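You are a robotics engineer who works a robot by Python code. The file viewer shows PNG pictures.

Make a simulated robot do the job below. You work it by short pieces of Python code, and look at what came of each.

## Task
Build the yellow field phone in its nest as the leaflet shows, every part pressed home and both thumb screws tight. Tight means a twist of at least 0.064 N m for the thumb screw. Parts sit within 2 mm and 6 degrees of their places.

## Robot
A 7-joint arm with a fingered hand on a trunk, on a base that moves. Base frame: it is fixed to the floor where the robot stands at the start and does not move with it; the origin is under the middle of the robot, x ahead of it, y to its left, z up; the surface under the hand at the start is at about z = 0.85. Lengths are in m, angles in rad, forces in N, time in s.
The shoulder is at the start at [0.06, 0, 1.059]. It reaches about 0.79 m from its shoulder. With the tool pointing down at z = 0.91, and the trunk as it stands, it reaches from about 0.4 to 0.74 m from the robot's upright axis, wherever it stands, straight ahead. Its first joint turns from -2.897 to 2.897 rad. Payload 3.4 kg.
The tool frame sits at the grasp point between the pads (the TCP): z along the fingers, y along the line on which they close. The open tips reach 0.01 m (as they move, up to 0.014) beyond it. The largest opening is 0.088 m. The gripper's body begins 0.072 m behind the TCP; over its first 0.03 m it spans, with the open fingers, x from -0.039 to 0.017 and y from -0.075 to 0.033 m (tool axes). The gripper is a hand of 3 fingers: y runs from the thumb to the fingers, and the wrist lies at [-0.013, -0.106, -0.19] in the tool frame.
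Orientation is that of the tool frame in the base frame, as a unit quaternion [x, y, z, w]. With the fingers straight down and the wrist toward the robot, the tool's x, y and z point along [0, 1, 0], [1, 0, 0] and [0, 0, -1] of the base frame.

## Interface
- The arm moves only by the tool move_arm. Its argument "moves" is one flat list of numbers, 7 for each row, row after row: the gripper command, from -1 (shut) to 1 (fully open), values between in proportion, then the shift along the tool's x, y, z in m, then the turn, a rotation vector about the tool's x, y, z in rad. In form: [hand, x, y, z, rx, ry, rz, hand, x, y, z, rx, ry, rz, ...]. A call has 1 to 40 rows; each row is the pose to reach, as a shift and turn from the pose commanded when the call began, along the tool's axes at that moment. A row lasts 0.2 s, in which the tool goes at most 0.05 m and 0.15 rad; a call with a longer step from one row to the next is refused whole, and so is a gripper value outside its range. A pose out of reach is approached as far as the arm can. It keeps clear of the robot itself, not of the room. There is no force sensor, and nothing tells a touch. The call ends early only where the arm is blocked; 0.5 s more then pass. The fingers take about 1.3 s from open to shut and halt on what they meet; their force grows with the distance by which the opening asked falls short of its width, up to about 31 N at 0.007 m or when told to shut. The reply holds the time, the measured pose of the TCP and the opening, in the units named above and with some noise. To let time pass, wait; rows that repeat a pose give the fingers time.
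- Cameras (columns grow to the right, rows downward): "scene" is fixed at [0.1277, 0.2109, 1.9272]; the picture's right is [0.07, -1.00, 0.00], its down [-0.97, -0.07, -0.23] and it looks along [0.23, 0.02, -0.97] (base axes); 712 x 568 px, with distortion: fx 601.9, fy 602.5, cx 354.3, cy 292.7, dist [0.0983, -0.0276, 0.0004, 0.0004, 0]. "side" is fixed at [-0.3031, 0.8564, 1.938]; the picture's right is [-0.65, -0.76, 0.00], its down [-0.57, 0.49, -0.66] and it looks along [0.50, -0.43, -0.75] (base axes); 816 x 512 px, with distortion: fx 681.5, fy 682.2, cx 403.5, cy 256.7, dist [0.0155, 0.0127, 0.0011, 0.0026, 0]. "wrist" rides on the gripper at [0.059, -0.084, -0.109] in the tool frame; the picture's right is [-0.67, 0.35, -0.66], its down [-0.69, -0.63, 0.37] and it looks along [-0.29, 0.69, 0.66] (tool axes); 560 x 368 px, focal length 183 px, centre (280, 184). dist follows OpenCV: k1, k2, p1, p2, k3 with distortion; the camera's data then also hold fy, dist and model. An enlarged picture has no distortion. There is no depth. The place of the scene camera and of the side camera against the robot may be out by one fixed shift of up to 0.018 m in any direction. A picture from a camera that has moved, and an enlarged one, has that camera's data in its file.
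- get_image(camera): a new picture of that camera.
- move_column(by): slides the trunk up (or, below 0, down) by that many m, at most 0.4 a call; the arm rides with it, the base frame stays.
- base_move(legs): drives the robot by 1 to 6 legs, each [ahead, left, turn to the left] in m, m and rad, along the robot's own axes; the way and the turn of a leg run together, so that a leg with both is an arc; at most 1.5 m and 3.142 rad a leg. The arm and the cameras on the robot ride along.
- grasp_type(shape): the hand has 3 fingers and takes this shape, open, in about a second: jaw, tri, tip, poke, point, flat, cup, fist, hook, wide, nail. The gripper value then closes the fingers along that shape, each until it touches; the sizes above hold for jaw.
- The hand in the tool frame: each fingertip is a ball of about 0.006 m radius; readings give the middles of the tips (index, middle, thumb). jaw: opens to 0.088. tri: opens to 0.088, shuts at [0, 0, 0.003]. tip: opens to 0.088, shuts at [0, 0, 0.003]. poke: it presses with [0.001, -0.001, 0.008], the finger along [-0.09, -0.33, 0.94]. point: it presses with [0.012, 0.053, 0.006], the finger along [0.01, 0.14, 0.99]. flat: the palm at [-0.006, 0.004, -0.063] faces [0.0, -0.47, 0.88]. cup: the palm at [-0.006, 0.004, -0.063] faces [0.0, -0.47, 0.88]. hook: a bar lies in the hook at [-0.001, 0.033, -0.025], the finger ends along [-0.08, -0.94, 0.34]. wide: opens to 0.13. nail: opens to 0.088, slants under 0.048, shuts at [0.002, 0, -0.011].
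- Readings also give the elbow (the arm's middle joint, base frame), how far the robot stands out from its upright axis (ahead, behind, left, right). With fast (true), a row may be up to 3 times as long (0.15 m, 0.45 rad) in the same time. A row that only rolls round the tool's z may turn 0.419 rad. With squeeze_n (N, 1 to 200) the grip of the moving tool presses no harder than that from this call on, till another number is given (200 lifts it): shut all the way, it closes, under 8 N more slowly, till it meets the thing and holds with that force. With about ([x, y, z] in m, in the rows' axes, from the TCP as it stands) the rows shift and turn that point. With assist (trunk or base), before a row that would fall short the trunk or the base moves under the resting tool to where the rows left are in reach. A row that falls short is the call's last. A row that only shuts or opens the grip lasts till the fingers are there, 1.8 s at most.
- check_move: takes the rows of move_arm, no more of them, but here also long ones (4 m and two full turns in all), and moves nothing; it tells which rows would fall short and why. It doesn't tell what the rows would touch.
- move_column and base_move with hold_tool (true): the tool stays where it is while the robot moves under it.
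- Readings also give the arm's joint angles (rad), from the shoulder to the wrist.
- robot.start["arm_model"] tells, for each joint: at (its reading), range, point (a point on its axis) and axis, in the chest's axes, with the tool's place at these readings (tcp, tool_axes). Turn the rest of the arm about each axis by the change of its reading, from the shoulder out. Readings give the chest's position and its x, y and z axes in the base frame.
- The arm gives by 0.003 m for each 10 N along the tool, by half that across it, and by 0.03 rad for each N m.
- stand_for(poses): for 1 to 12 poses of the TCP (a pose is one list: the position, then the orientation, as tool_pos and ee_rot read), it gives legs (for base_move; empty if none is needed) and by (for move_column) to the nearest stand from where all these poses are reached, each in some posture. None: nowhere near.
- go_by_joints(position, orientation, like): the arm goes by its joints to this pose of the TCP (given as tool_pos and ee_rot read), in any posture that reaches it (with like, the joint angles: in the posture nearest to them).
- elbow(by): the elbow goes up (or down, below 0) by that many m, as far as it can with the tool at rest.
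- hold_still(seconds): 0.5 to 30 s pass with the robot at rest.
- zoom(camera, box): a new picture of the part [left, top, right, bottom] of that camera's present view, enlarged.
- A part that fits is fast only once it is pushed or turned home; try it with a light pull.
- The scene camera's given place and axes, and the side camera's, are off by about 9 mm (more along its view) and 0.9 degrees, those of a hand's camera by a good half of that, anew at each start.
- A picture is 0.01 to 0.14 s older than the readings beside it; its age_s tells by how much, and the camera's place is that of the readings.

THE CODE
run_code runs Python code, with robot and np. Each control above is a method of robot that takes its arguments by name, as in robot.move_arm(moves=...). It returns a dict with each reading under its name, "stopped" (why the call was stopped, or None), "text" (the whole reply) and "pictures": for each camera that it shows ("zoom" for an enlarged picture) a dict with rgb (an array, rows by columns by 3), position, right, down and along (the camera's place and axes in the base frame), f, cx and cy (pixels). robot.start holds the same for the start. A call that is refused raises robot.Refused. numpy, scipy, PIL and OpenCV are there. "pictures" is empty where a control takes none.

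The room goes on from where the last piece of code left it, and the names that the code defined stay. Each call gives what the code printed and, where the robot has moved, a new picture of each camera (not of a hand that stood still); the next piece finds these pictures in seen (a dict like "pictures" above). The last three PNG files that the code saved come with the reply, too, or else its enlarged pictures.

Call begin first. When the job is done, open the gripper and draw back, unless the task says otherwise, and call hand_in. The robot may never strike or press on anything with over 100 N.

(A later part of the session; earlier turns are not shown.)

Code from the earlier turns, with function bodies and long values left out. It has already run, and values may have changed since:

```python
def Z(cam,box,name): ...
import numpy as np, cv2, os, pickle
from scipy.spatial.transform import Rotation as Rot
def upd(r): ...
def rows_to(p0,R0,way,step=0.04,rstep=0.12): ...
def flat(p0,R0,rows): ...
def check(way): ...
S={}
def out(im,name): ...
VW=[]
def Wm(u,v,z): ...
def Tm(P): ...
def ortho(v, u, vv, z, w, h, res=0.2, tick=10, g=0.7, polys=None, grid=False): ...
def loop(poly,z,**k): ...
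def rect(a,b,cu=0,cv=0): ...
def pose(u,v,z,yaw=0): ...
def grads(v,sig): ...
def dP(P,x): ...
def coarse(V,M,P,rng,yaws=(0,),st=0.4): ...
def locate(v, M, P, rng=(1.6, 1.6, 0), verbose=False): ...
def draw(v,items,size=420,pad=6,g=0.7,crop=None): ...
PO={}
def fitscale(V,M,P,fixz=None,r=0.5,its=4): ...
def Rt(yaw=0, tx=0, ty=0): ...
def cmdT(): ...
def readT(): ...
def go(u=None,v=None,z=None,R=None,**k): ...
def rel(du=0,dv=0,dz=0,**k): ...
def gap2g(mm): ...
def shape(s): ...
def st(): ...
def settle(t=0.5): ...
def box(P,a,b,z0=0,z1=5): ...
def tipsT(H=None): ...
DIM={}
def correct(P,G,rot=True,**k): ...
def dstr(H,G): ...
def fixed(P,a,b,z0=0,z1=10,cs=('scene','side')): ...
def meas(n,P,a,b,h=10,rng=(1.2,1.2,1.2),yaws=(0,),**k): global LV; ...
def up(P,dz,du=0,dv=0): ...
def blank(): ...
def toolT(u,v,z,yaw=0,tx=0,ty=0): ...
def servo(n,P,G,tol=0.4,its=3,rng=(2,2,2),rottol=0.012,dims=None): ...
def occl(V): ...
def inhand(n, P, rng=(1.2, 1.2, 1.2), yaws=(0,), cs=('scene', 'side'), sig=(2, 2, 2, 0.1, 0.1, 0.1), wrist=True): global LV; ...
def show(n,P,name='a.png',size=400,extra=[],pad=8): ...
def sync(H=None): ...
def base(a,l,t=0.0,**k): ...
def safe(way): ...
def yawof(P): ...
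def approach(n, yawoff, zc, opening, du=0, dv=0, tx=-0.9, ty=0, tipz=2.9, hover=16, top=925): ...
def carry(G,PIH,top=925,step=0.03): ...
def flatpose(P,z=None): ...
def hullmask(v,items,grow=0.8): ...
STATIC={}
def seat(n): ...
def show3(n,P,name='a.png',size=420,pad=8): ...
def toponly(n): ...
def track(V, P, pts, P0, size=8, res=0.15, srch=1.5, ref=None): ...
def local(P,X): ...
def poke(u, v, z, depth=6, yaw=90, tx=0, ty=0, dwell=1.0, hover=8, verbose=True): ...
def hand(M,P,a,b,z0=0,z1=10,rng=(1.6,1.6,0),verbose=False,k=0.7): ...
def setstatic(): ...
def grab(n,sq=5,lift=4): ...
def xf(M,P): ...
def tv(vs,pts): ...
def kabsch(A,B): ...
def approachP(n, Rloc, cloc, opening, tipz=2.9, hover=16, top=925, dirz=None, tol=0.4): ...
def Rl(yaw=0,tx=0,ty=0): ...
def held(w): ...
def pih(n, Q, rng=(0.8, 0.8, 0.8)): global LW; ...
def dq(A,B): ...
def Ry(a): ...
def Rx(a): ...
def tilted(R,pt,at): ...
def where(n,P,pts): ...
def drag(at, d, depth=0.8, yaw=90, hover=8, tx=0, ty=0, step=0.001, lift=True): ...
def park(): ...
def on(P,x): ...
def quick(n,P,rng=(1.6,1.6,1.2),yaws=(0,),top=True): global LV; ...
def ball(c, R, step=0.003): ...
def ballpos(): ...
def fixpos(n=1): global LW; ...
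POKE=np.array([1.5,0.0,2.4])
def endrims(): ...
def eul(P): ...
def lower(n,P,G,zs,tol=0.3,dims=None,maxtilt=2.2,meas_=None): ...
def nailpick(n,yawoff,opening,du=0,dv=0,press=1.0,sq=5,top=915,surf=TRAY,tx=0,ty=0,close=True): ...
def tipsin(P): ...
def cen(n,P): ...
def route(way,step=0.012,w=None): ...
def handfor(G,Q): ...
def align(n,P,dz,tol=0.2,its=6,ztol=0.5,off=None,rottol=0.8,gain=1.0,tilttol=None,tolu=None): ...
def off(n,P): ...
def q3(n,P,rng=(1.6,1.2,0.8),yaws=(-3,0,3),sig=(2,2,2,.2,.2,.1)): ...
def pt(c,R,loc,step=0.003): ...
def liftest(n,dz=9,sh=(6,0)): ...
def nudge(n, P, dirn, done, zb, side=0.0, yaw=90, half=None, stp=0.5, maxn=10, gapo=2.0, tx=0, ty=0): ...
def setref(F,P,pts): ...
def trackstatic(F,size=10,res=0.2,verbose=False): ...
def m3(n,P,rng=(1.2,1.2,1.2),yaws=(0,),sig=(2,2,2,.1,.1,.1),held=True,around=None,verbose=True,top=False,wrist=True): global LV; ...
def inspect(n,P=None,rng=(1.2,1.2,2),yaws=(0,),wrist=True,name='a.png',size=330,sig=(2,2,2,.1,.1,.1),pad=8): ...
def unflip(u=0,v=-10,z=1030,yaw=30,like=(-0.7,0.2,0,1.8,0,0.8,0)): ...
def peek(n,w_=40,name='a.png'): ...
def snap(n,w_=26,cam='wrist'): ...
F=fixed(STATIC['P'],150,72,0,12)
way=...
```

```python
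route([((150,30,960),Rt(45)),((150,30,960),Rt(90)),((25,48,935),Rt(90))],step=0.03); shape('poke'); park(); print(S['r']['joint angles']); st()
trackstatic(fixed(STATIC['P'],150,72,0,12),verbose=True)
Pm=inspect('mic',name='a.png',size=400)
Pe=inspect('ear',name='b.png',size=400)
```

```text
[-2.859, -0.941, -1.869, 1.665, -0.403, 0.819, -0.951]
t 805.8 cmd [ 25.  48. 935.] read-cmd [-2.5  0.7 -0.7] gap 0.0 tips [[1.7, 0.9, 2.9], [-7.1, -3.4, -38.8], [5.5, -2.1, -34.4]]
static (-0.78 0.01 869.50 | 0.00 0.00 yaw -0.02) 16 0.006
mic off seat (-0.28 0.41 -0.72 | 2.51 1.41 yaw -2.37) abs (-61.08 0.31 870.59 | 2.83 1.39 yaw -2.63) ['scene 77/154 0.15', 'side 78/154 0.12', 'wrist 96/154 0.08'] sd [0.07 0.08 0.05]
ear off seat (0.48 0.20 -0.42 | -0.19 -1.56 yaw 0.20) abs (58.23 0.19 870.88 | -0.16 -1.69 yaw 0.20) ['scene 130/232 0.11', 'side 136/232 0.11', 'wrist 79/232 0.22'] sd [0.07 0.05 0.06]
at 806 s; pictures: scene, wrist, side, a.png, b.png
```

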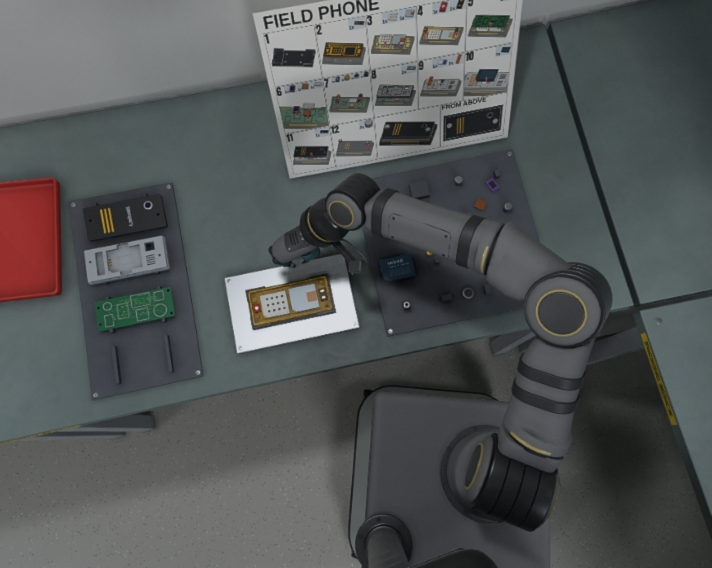

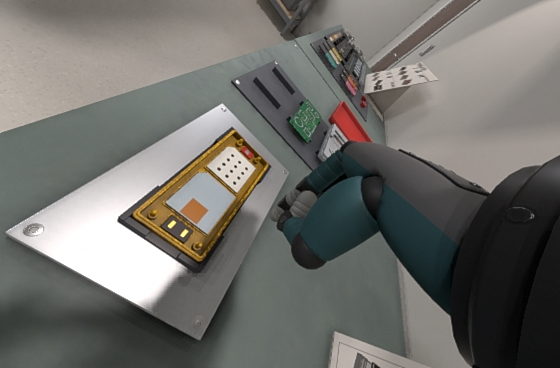

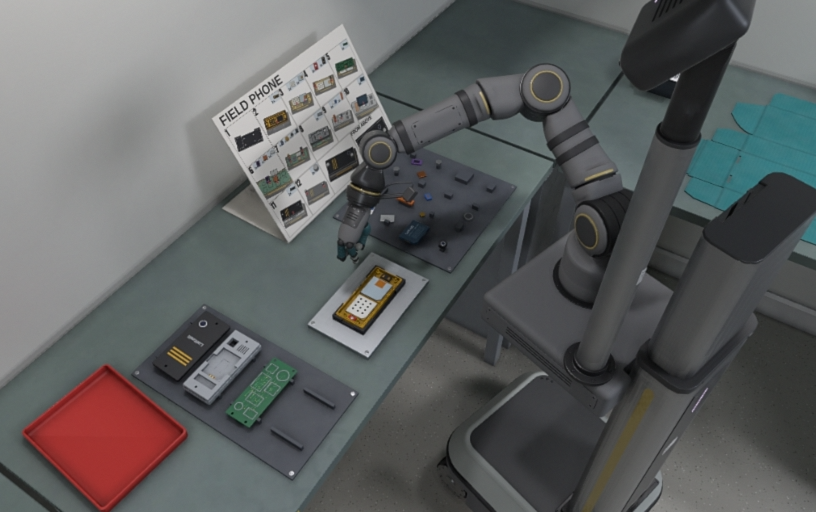

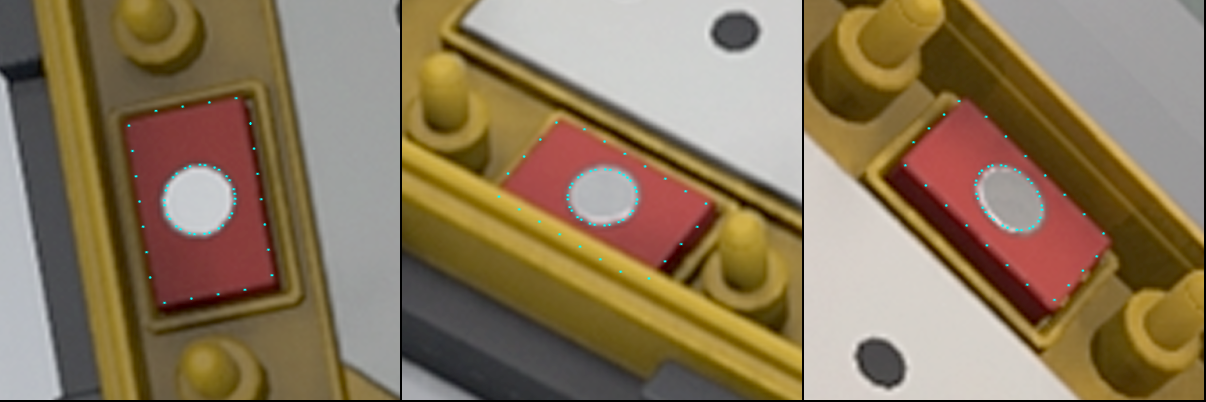

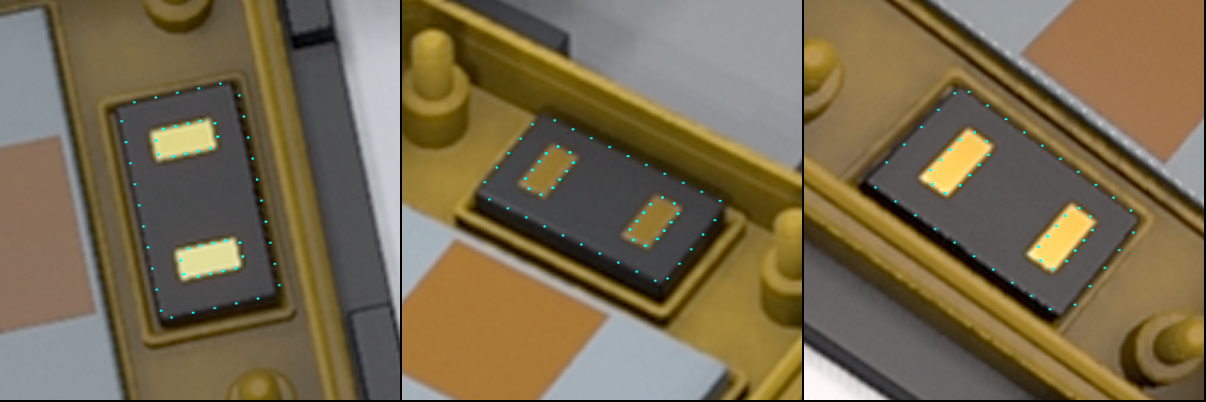

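```python
print(check([(Wm(-60,0,905),Rt(90)),(Wm(-60,0,878),Rt(90)),(Wm(58,0,905),Rt(90)),(Wm(58,0,878),Rt(90))]).split('\n')[0])
go(-55,0,915,Rt(90),step=0.02); settle(); st(); print(S['r']['joint angles'])
poke(-60.2,0.2,875.8,depth=4.5,hover=14)
print(S['r']['joint angles'])
go(z=905,step=0.01)
poke(57.3,0.1,875.8,depth=4.5,hover=14)
go(z=915,step=0.01); park()
Pm=inspect('mic',name='a.png',size=400)
Pe=inspect('ear',name='b.png',size=400)
```

```text
would fall short: row 1, 2 (row 1: joint 1 at its end (1 is at the shoulder); short by 0.065 m and 0.0 rad; another posture of the arm reaches the last pose; with assist the robot looks for a place from which the rows are in reach)
t 807.4 cmd [-55.   0. 915.] read-cmd [47.5 30.6 12.1] gap 0.0 tips [[1.7, 0.9, 2.9], [-7.1, -3.4, -38.8], [5.5, -2.1, -34.4]]
[-2.859, -1.255, -1.607, 1.717, -0.939, 0.915, -0.562]
t 812.6 cmd [-91.29 -15.54 879.9 ] read-cmd [83.  46.4 25.7] gap 0.0 tips [[1.7, 0.9, 2.9], [-7.1, -3.4, -38.8], [5.5, -2.1, -34.4]]
  tip [ -9.2  29.2 902.7]
[-2.859, -1.288, -1.583, 1.719, -0.983, 0.937, -0.538]
t 822.2 cmd [  9.71 -24.64 879.9 ] read-cmd [81.4 43.2 25.4] gap 0.0 tips [[1.7, 0.9, 2.9], [-7.1, -3.4, -38.8], [5.5, -2.1, -34.4]]
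  tip [ 90.2  16.9 902.4]
mic off seat (-0.45 0.20 -0.79 | 0.16 1.52 yaw -0.22) abs (-61.26 0.07 870.51 | 0.17 1.49 yaw -0.19) ['scene 106/154 0.10', 'side 66/154 0.15', 'wrist 124/154 0.10'] sd [0.07 0.07 0.05]
ear off seat (0.04 -0.05 0.43 | -0.61 -3.40 yaw -0.11) abs (57.78 -0.14 871.73 | -0.63 -3.39 yaw -0.17) ['scene 130/232 0.12', 'side 155/232 0.11', 'wrist 108/232 0.10'] sd [0.05 0.04 0.04]
at 827 s; pictures: scene, wrist, side, a.png, b.png
```

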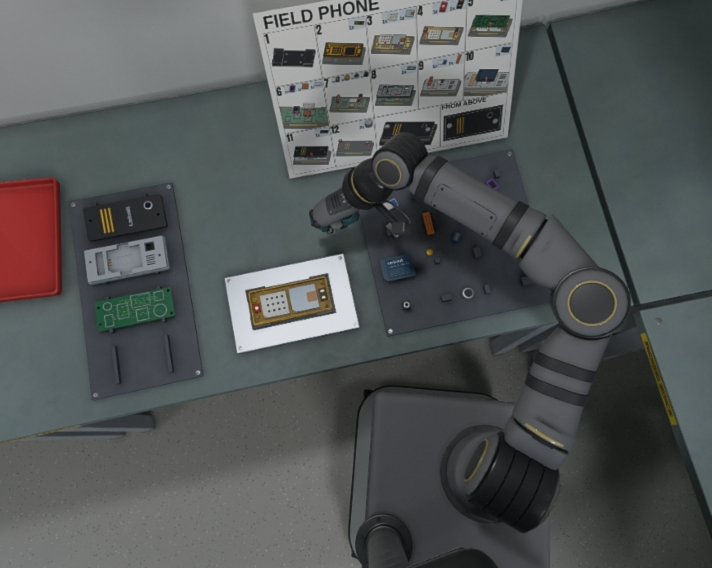

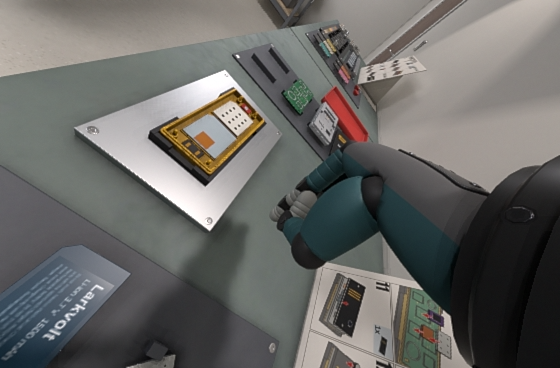

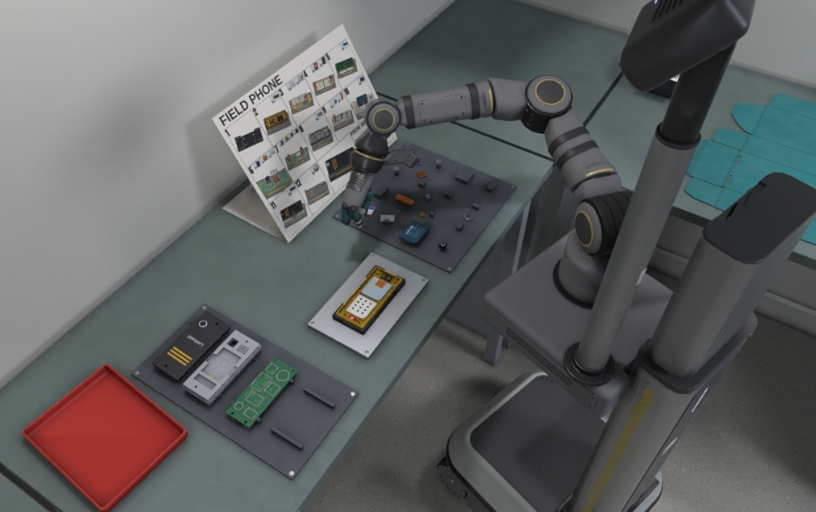

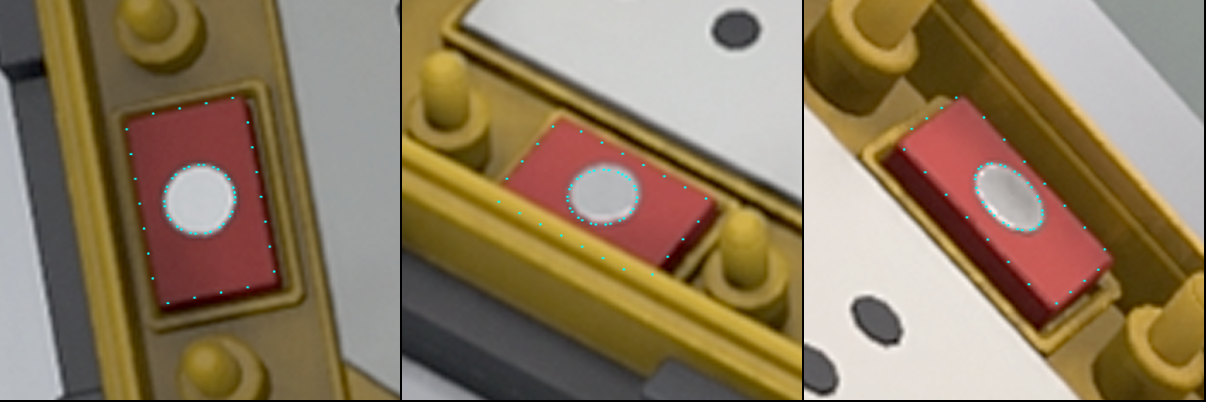

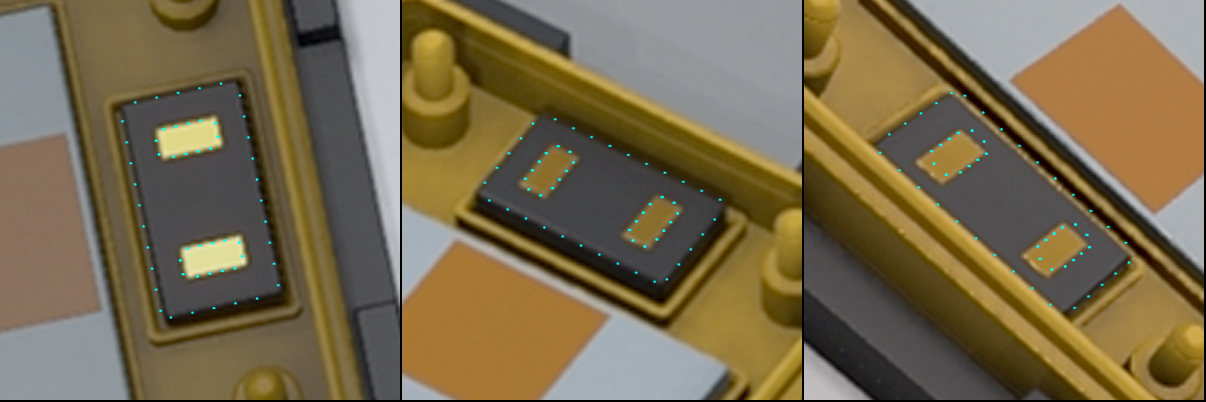

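```python
print(S['r']['text'][:900])
src='''
def goto(p=None,R=None,g=None,step=0.04,rstep=0.12,hold=0,maxerr=16,**kw):
    p=S['cp'].copy() if p is None else np.array(p,float); R=S['cR'] if R is None else R; g=S['g'] if g is None else g
    rows=rows_to(S['cp'],S['cR'],[(p,R,g)],step,rstep)+[(p,R,g)]*hold
    while rows:
        ch,rows=rows[:40],rows[40:]
        r=upd(robot.move_arm(moves=flat(S['cp'],S['cR'],ch),**kw))
        S['cp'],S['cR'],S['g']=ch[-1][0].copy(),ch[-1][1].copy(),ch[-1][2]
        if r.get('stopped') or 'short' in r['text']:
            print(r['text']); S['cp'],S['cR']=S['p'].copy(),S['R'].copy(); raise RuntimeError('stopped or short')
        if np.linalg.norm(S['p']-S['cp'])*1000>maxerr: st(); raise RuntimeError('far from the aim')
    return r
def J(): print('joints',S['r']['joint angles'])
def byjoints(u,v,z,R,like):
    p=Wm(u,v,z); upd(robot.go_by_joints(position=[float(x) for x in p],orientation=[float(x) for x in Rot.from_matrix(R).as_quat()],like=list(like))); settle()
    S['cp'],S['cR']=p,R; J(); st()
'''
open('/workdir/lib10.py','w').write(src); exec(src)
settle(); sync(); st()
route([((120,40,990),Rt(90)),((130,-10,1010),Rt(30))],step=0.03); J(); st()
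```

```text
time_s: 826.7
tool_pos: [0.476, 0.2805, 0.9445]
ee_rot: [-0.142, 0.99, 0.0, 0.003]
finger_gap: 0.0
shape: poke
fingertips: [[0.0017, 0.0009, 0.0029], [-0.0071, -0.0034, -0.0388], [0.0055, -0.0021, -0.0344]]
joint angles: [-2.705, -1.204, -1.658, 1.52, -0.691, 1.079, -0.946]
elbow: [0.3335, -0.0723, 1.1404]
trunk travel left (down, up): [-0.524, 0.066]
robot x, y, heading: [0.0391, -0.0003, 0.004]
stands out: [0.531, 0.26, 0.321, 0.237]
chest position: [0.0399, 0.001, 1.0507]
chest axes: [[1.0, 0.0, 0.0], [0.0, 1.0, -0.0007], [0.0, 0.0007, 1.0]]
t 827.2 cmd [ 98.04  91.19 944.6 ] read-cmd [0. 0. 0.] gap 0.0 tips [[1.7, 0.9, 2.9], [-7.1, -3.4, -38.8], [5.5, -2.1, -34.4]]
joints [-1.682, -0.48, -0.963, 2.295, -0.59, 0.532, 0.255]
t 832.8 cmd [ 130.  -10. 1010.] read-cmd [-1.5  0.9 -2.2] gap 0.0 tips [[1.7, 0.9, 2.9], [-7.1, -3.4, -38.8], [5.5, -2.1, -34.4]]
at 833 s; pictures: scene, wrist, side
```

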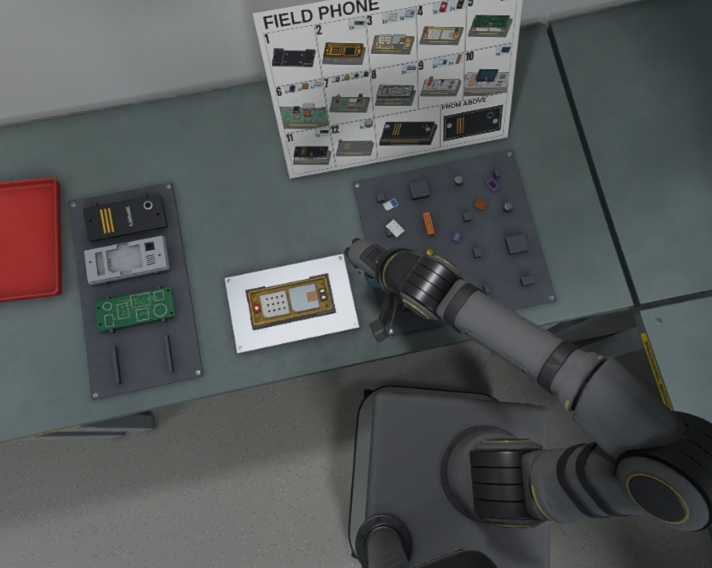

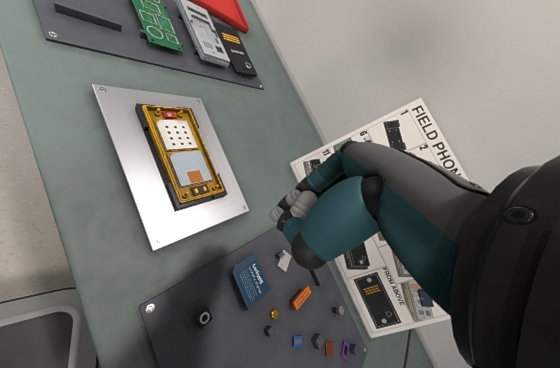

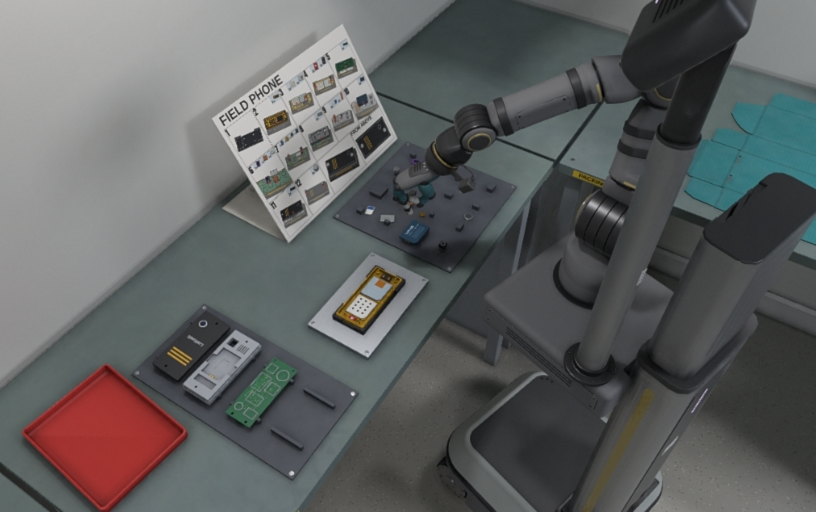

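```python
byjoints(20,-10,1000,Rt(90),(0.28,0.94,1.27,1.665,-0.4,0.82,-0.95))
print(check([(Wm(-60,0,905),Rt(90)),(Wm(-60,0,878),Rt(90)),(Wm(58,0,905),Rt(90)),(Wm(58,0,878),Rt(90))]).split('\n')[0])
```

```text
joints [0.489, 0.724, 1.496, 1.848, -0.239, 0.838, -0.901]
t 837.2 cmd [  20.  -10. 1000.] read-cmd [-0.3  1.4  0. ] gap 0.0 tips [[1.7, 0.9, 2.9], [-7.1, -3.4, -38.8], [5.5, -2.1, -34.4]]
every row is in reach
at 837 s; pictures: scene, wrist, side
```

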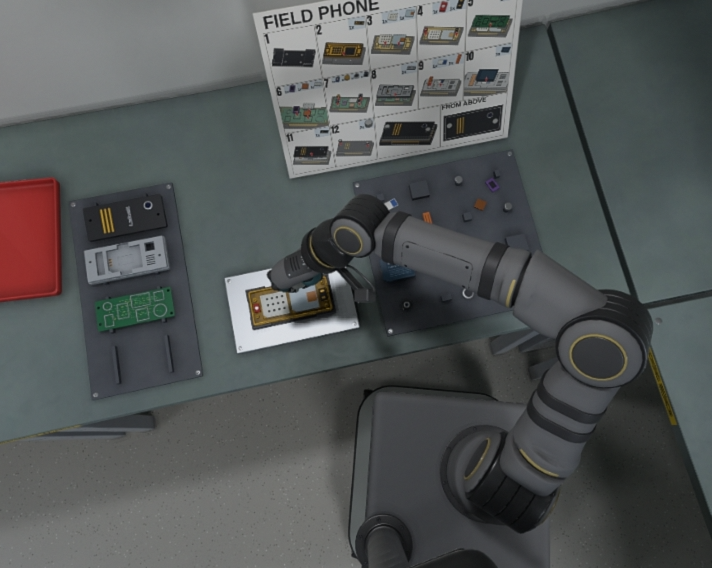

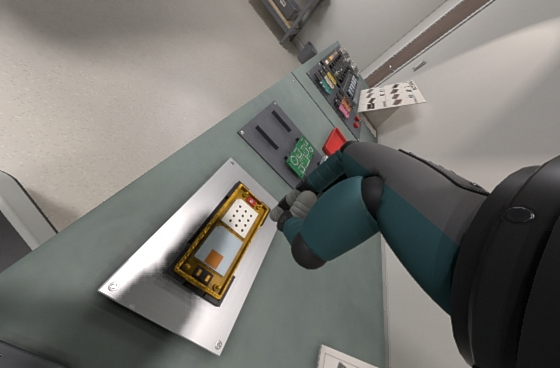

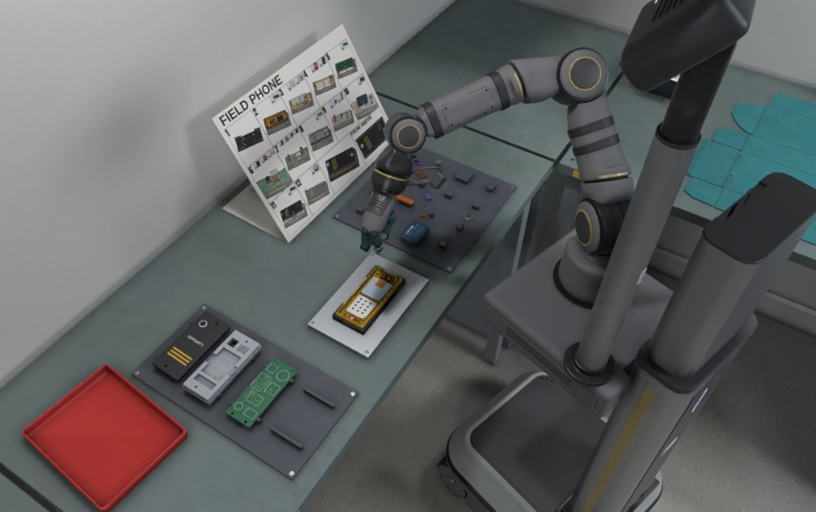

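```python
src='''
def press(u,v,ztop,depth=4.5,R=None,hover=12,dwell=1.0,fix=True,top=None):
    R=Rt(90) if R is None else R; c=np.array([u,v,ztop+6.2])
    zt=max(c[2]+hover+8,top or 0); safe([(Wm(u,v,zt),R),(Wm(u,v,ztop),R)])
    ball((u,v,zt),R,0.015); ball((u,v,c[2]+hover),R,0.005); settle()
    b=on(fixpos(),POKE) if fix else ballpos(); e=c+[0,0,hover]-b; print('  corr',e.round(1))
    if np.linalg.norm(e)>4.5: raise RuntimeError('hand is off')
    rel(e[0],e[1],e[2]-hover+1.5,step=0.003); settle(); z0=(Tm(S['p'])-Tm(S['cp']))[2]
    rel(dz=-1.5-depth,step=0.0012); settle(dwell); d=(Tm(S['p'])-Tm(S['cp'])); print('  press give',(d[2]-z0).round(1),'ball',ballpos().round(1),'tip',tipsT()[0].round(1))
    rel(dz=depth+hover,step=0.003)
'''
open('/workdir/lib10.py','a').write(src); exec(src)
go(-50,0,925,Rt(90),step=0.02); settle(); st(); J()
press(-60.4,0.2,875.8)
go(z=910,step=0.01)
press(57.3,0.1,875.8)
go(z=915,step=0.01); go(25,48,920,step=0.025); settle()
Pm=inspect('mic',name='a.png',size=400)
Pe=inspect('ear',name='b.png',size=400)
```

```text
t 839.6 cmd [-50.   0. 925.] read-cmd [1.5 1.2 0. ] gap 0.0 tips [[1.7, 0.9, 2.9], [-7.1, -3.4, -38.8], [5.5, -2.1, -34.4]]
joints [0.089, 0.841, 1.196, 1.752, -0.351, 0.644, -0.819]
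  corr [-0.7 -0.2 -1. ]
  press give 5.5 ball [-63.4   0.6 882. ] tip [-62.4   0.7 883.1]
  corr [-1.3  0.7  0.1]
  press give 1.9 ball [ 54.2   1.  880.1] tip [ 54.    0.  879.1]
mic off seat (-0.10 0.14 -0.66 | 0.76 1.23 yaw -0.34) abs (-60.18 0.01 870.64 | 0.71 1.21 yaw -0.35) ['scene 74/154 0.16', 'side 78/154 0.14', 'wrist 90/154 0.09'] sd [0.07 0.08 0.05]
ear off seat (0.30 0.35 -0.43 | -0.43 -1.36 yaw -0.03) abs (58.79 0.40 870.87 | -0.43 -1.37 yaw -0.05) ['scene 132/232 0.12', 'side 151/232 0.11', 'wrist 92/232 0.26'] sd [0.06 0.04 0.06]
at 860 s; pictures: scene, wrist, side, a.png, b.png
```

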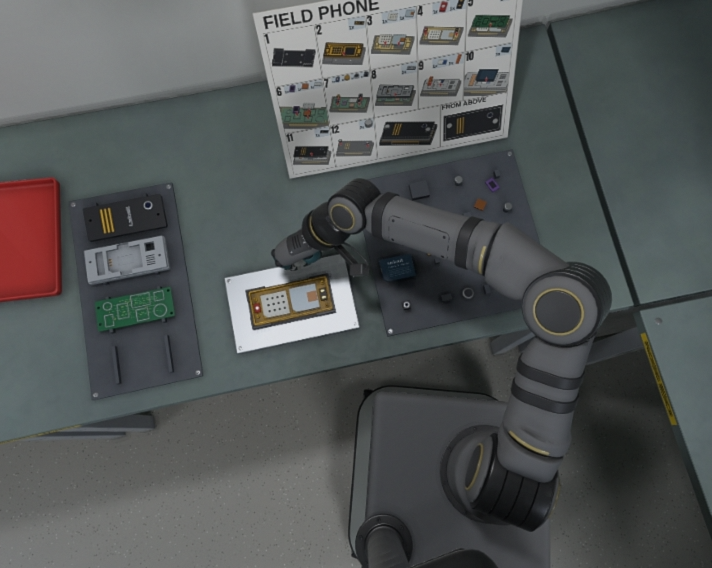

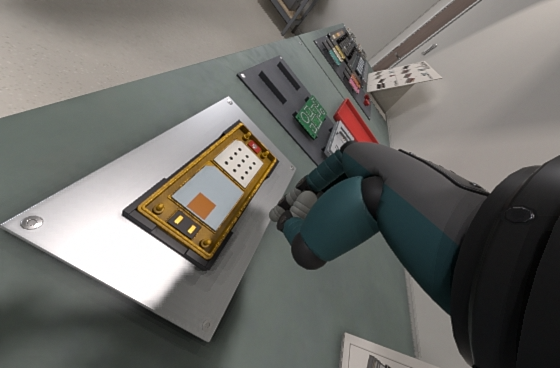

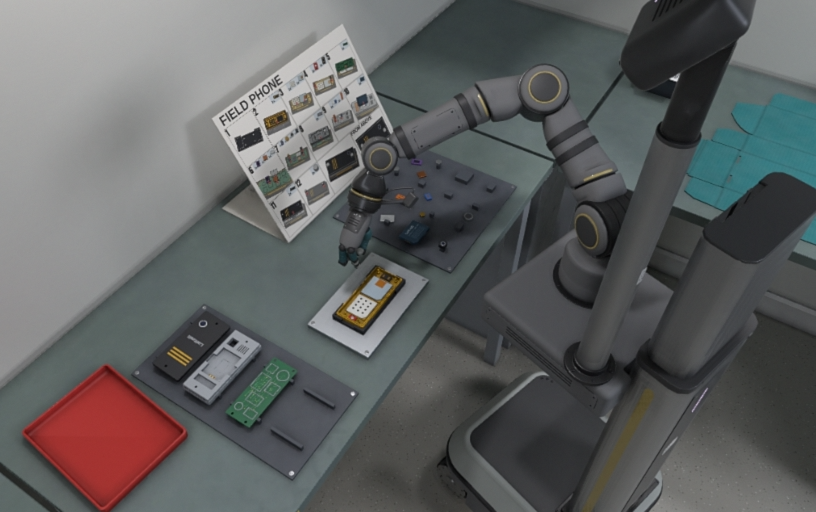

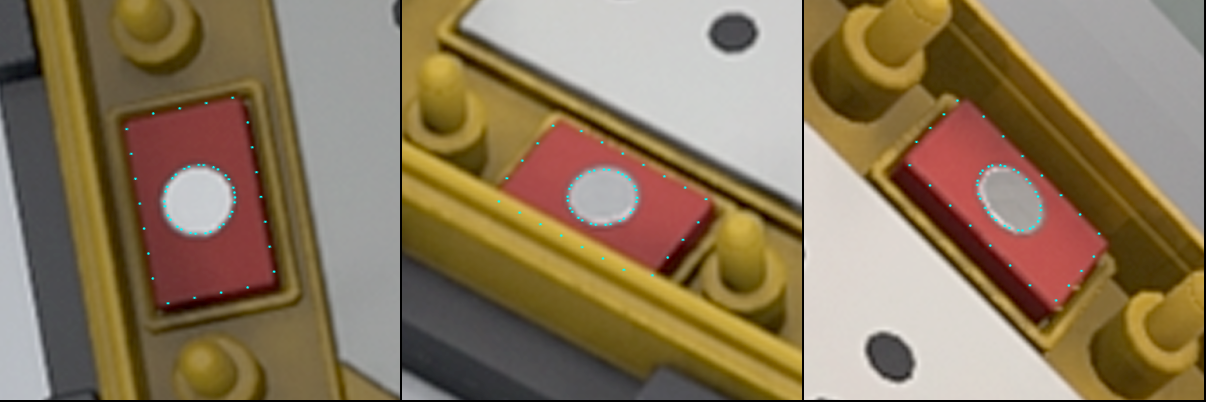

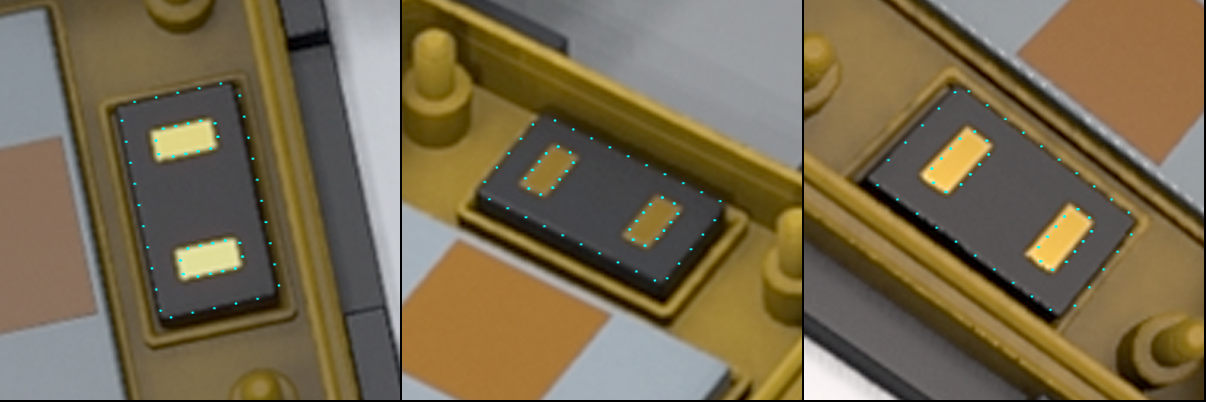

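```python
press(-57.8,0.2,875.4,depth=5.0,top=912)
go(z=910,step=0.01)
press(61.0,0.1,875.4,depth=6.5)
go(z=915,step=0.01); go(25,48,920,step=0.025); settle()
trackstatic(fixed(STATIC['P'],150,72,0,12),verbose=True)
Pm=inspect('mic',name=None); Pe=inspect('ear',name=None)
Z('scene',[465,0,530,52],'a.png'); Z('scene',[275,75,385,135],'b.png'); Z('scene',[365,60,475,115],'c.png')
```

```text
corr [-1.  -0.6 -0.9]
  press give 5.8 ball [-59.9   0.2 882.2] tip [-59.1   0.1 882.7]
  corr [-0.9  1.   0.7]
  press give 8.8 ball [ 58.1   0.8 882.4] tip [ 60.    0.1 882.8]
static (-0.79 0.09 869.50 | 0.00 0.00 yaw -0.02) 16 0.009
mic off seat (-0.44 0.10 -0.74 | 0.34 1.59 yaw 0.04) abs (-61.27 0.05 870.57 | 0.34 1.57 yaw 0.01) ['scene 88/154 0.13', 'side 85/154 0.13', 'wrist 99/154 0.09'] sd [0.06 0.07 0.05]
ear off seat (0.16 0.18 -0.22 | -0.23 -4.52 yaw -0.15) abs (57.91 0.27 871.09 | -0.24 -4.63 yaw -0.17) ['scene 154/232 0.10', 'side 121/232 0.14', 'wrist 87/232 0.18'] sd [0.06 0.05 0.07]
at 884 s; pictures: scene, wrist, side, a.png, b.png, c.png
```

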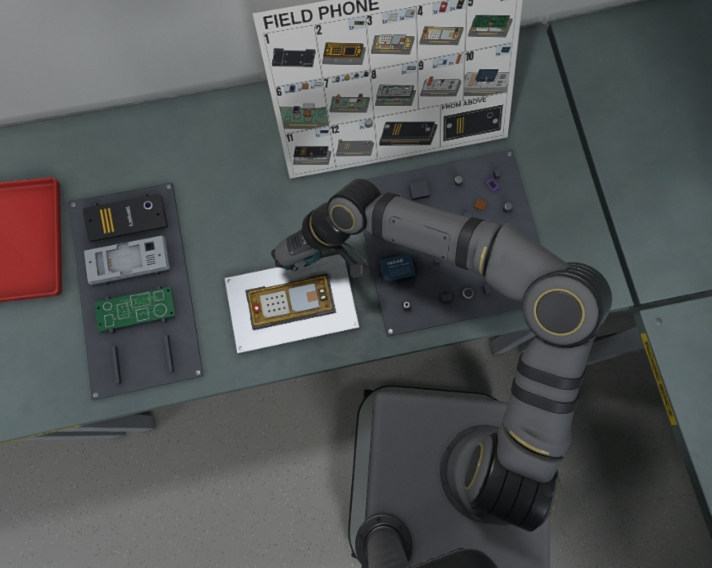

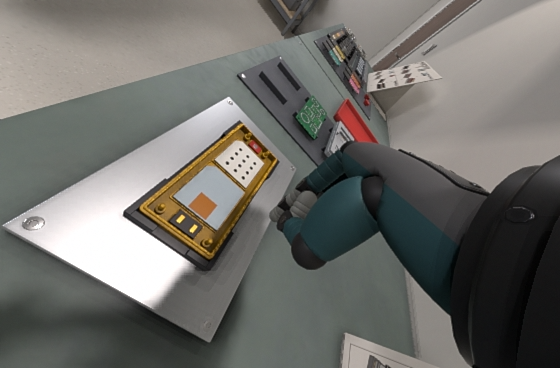

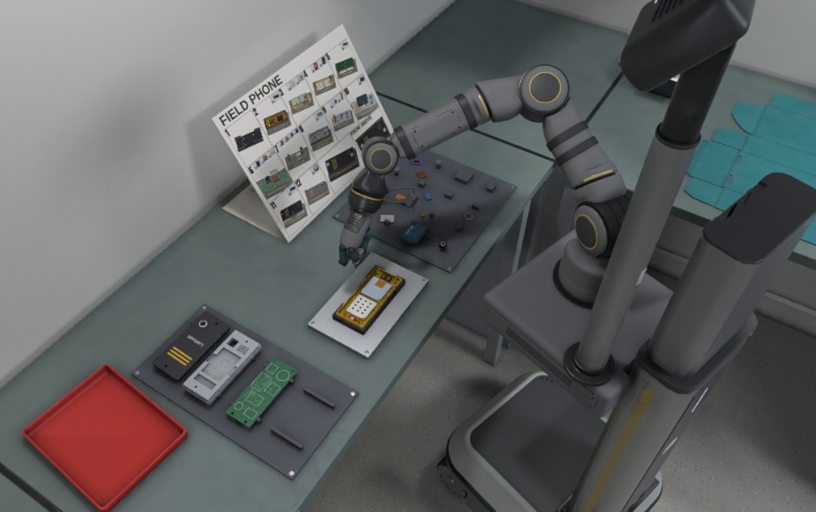

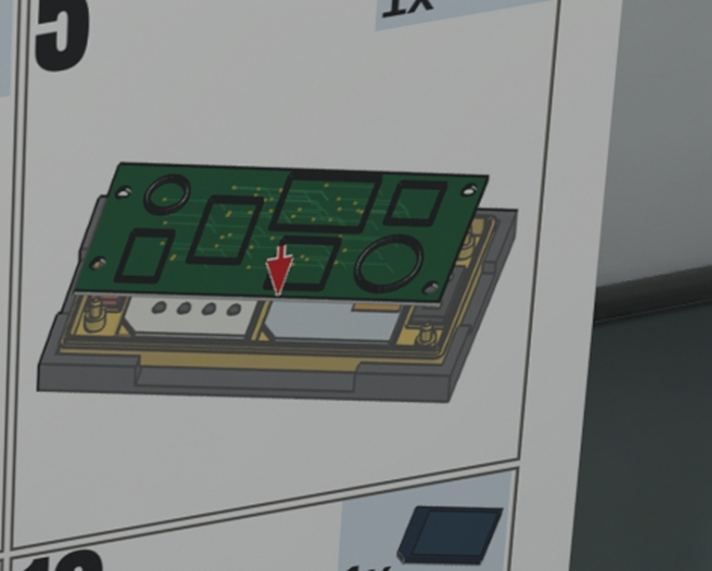

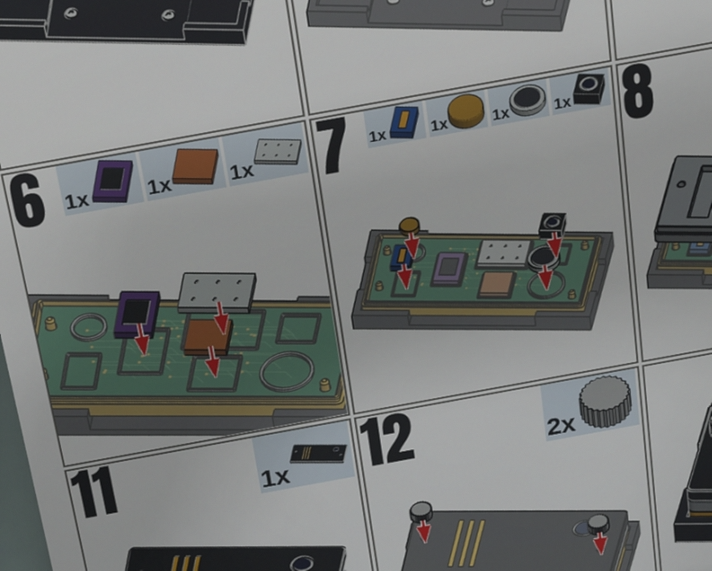

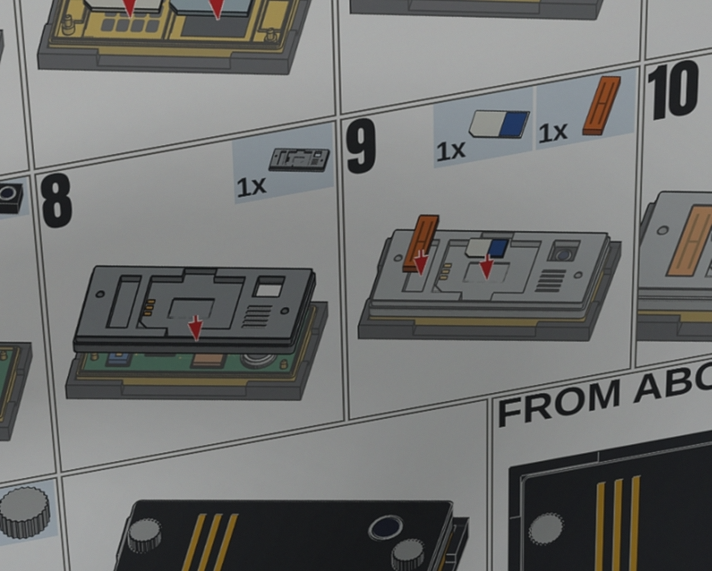

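```python
inspect('ear',name='c.png',size=330)
def rim(a,b,cu,cv,z): return loop(rect(a,b,cu,cv),z)
PO['pcb']=pose(-270.45,45.1,866.2); DIM['pcb']=np.array([132,54,3.2]); T_=1.7
POCK={'motor':(-45,14,12,None),'blue':(-45,-12.1,12,18),'purple':(-20,0,16,24),'shield':(12,13,30,20),'brown':(12,-13.05,18,18),'cam':(44,14,14,14),'spk':(43,-11.9,20,None)}
HOLES=[(-61,15),(-61,-15),(61,21),(61,-21)]
FP=fixed(PO['pcb'],150,72,0,5)
pl=[([on(PO['pcb'],(x,y,T_)) for x,y in rect(132,54)],(255,0,255))]
out(np.vstack([ortho(v,-270.45,45.1,867.9,150,68,0.125) for v in FP]),'a.png')
out(np.vstack([ortho(v,-270.45,45.1,867.9,150,68,0.125) for v in VW[7:9]]),'b.png')
```

```text
ear off seat (0.17 0.18 -0.22 | -0.27 -4.66 yaw -0.12) abs (57.91 0.27 871.09 | -0.21 -4.73 yaw -0.14) ['scene 157/232 0.10', 'side 122/232 0.14', 'wrist 87/232 0.19'] sd [0.06 0.05 0.07]
at 884 s; pictures: c.png, a.png, b.png
```

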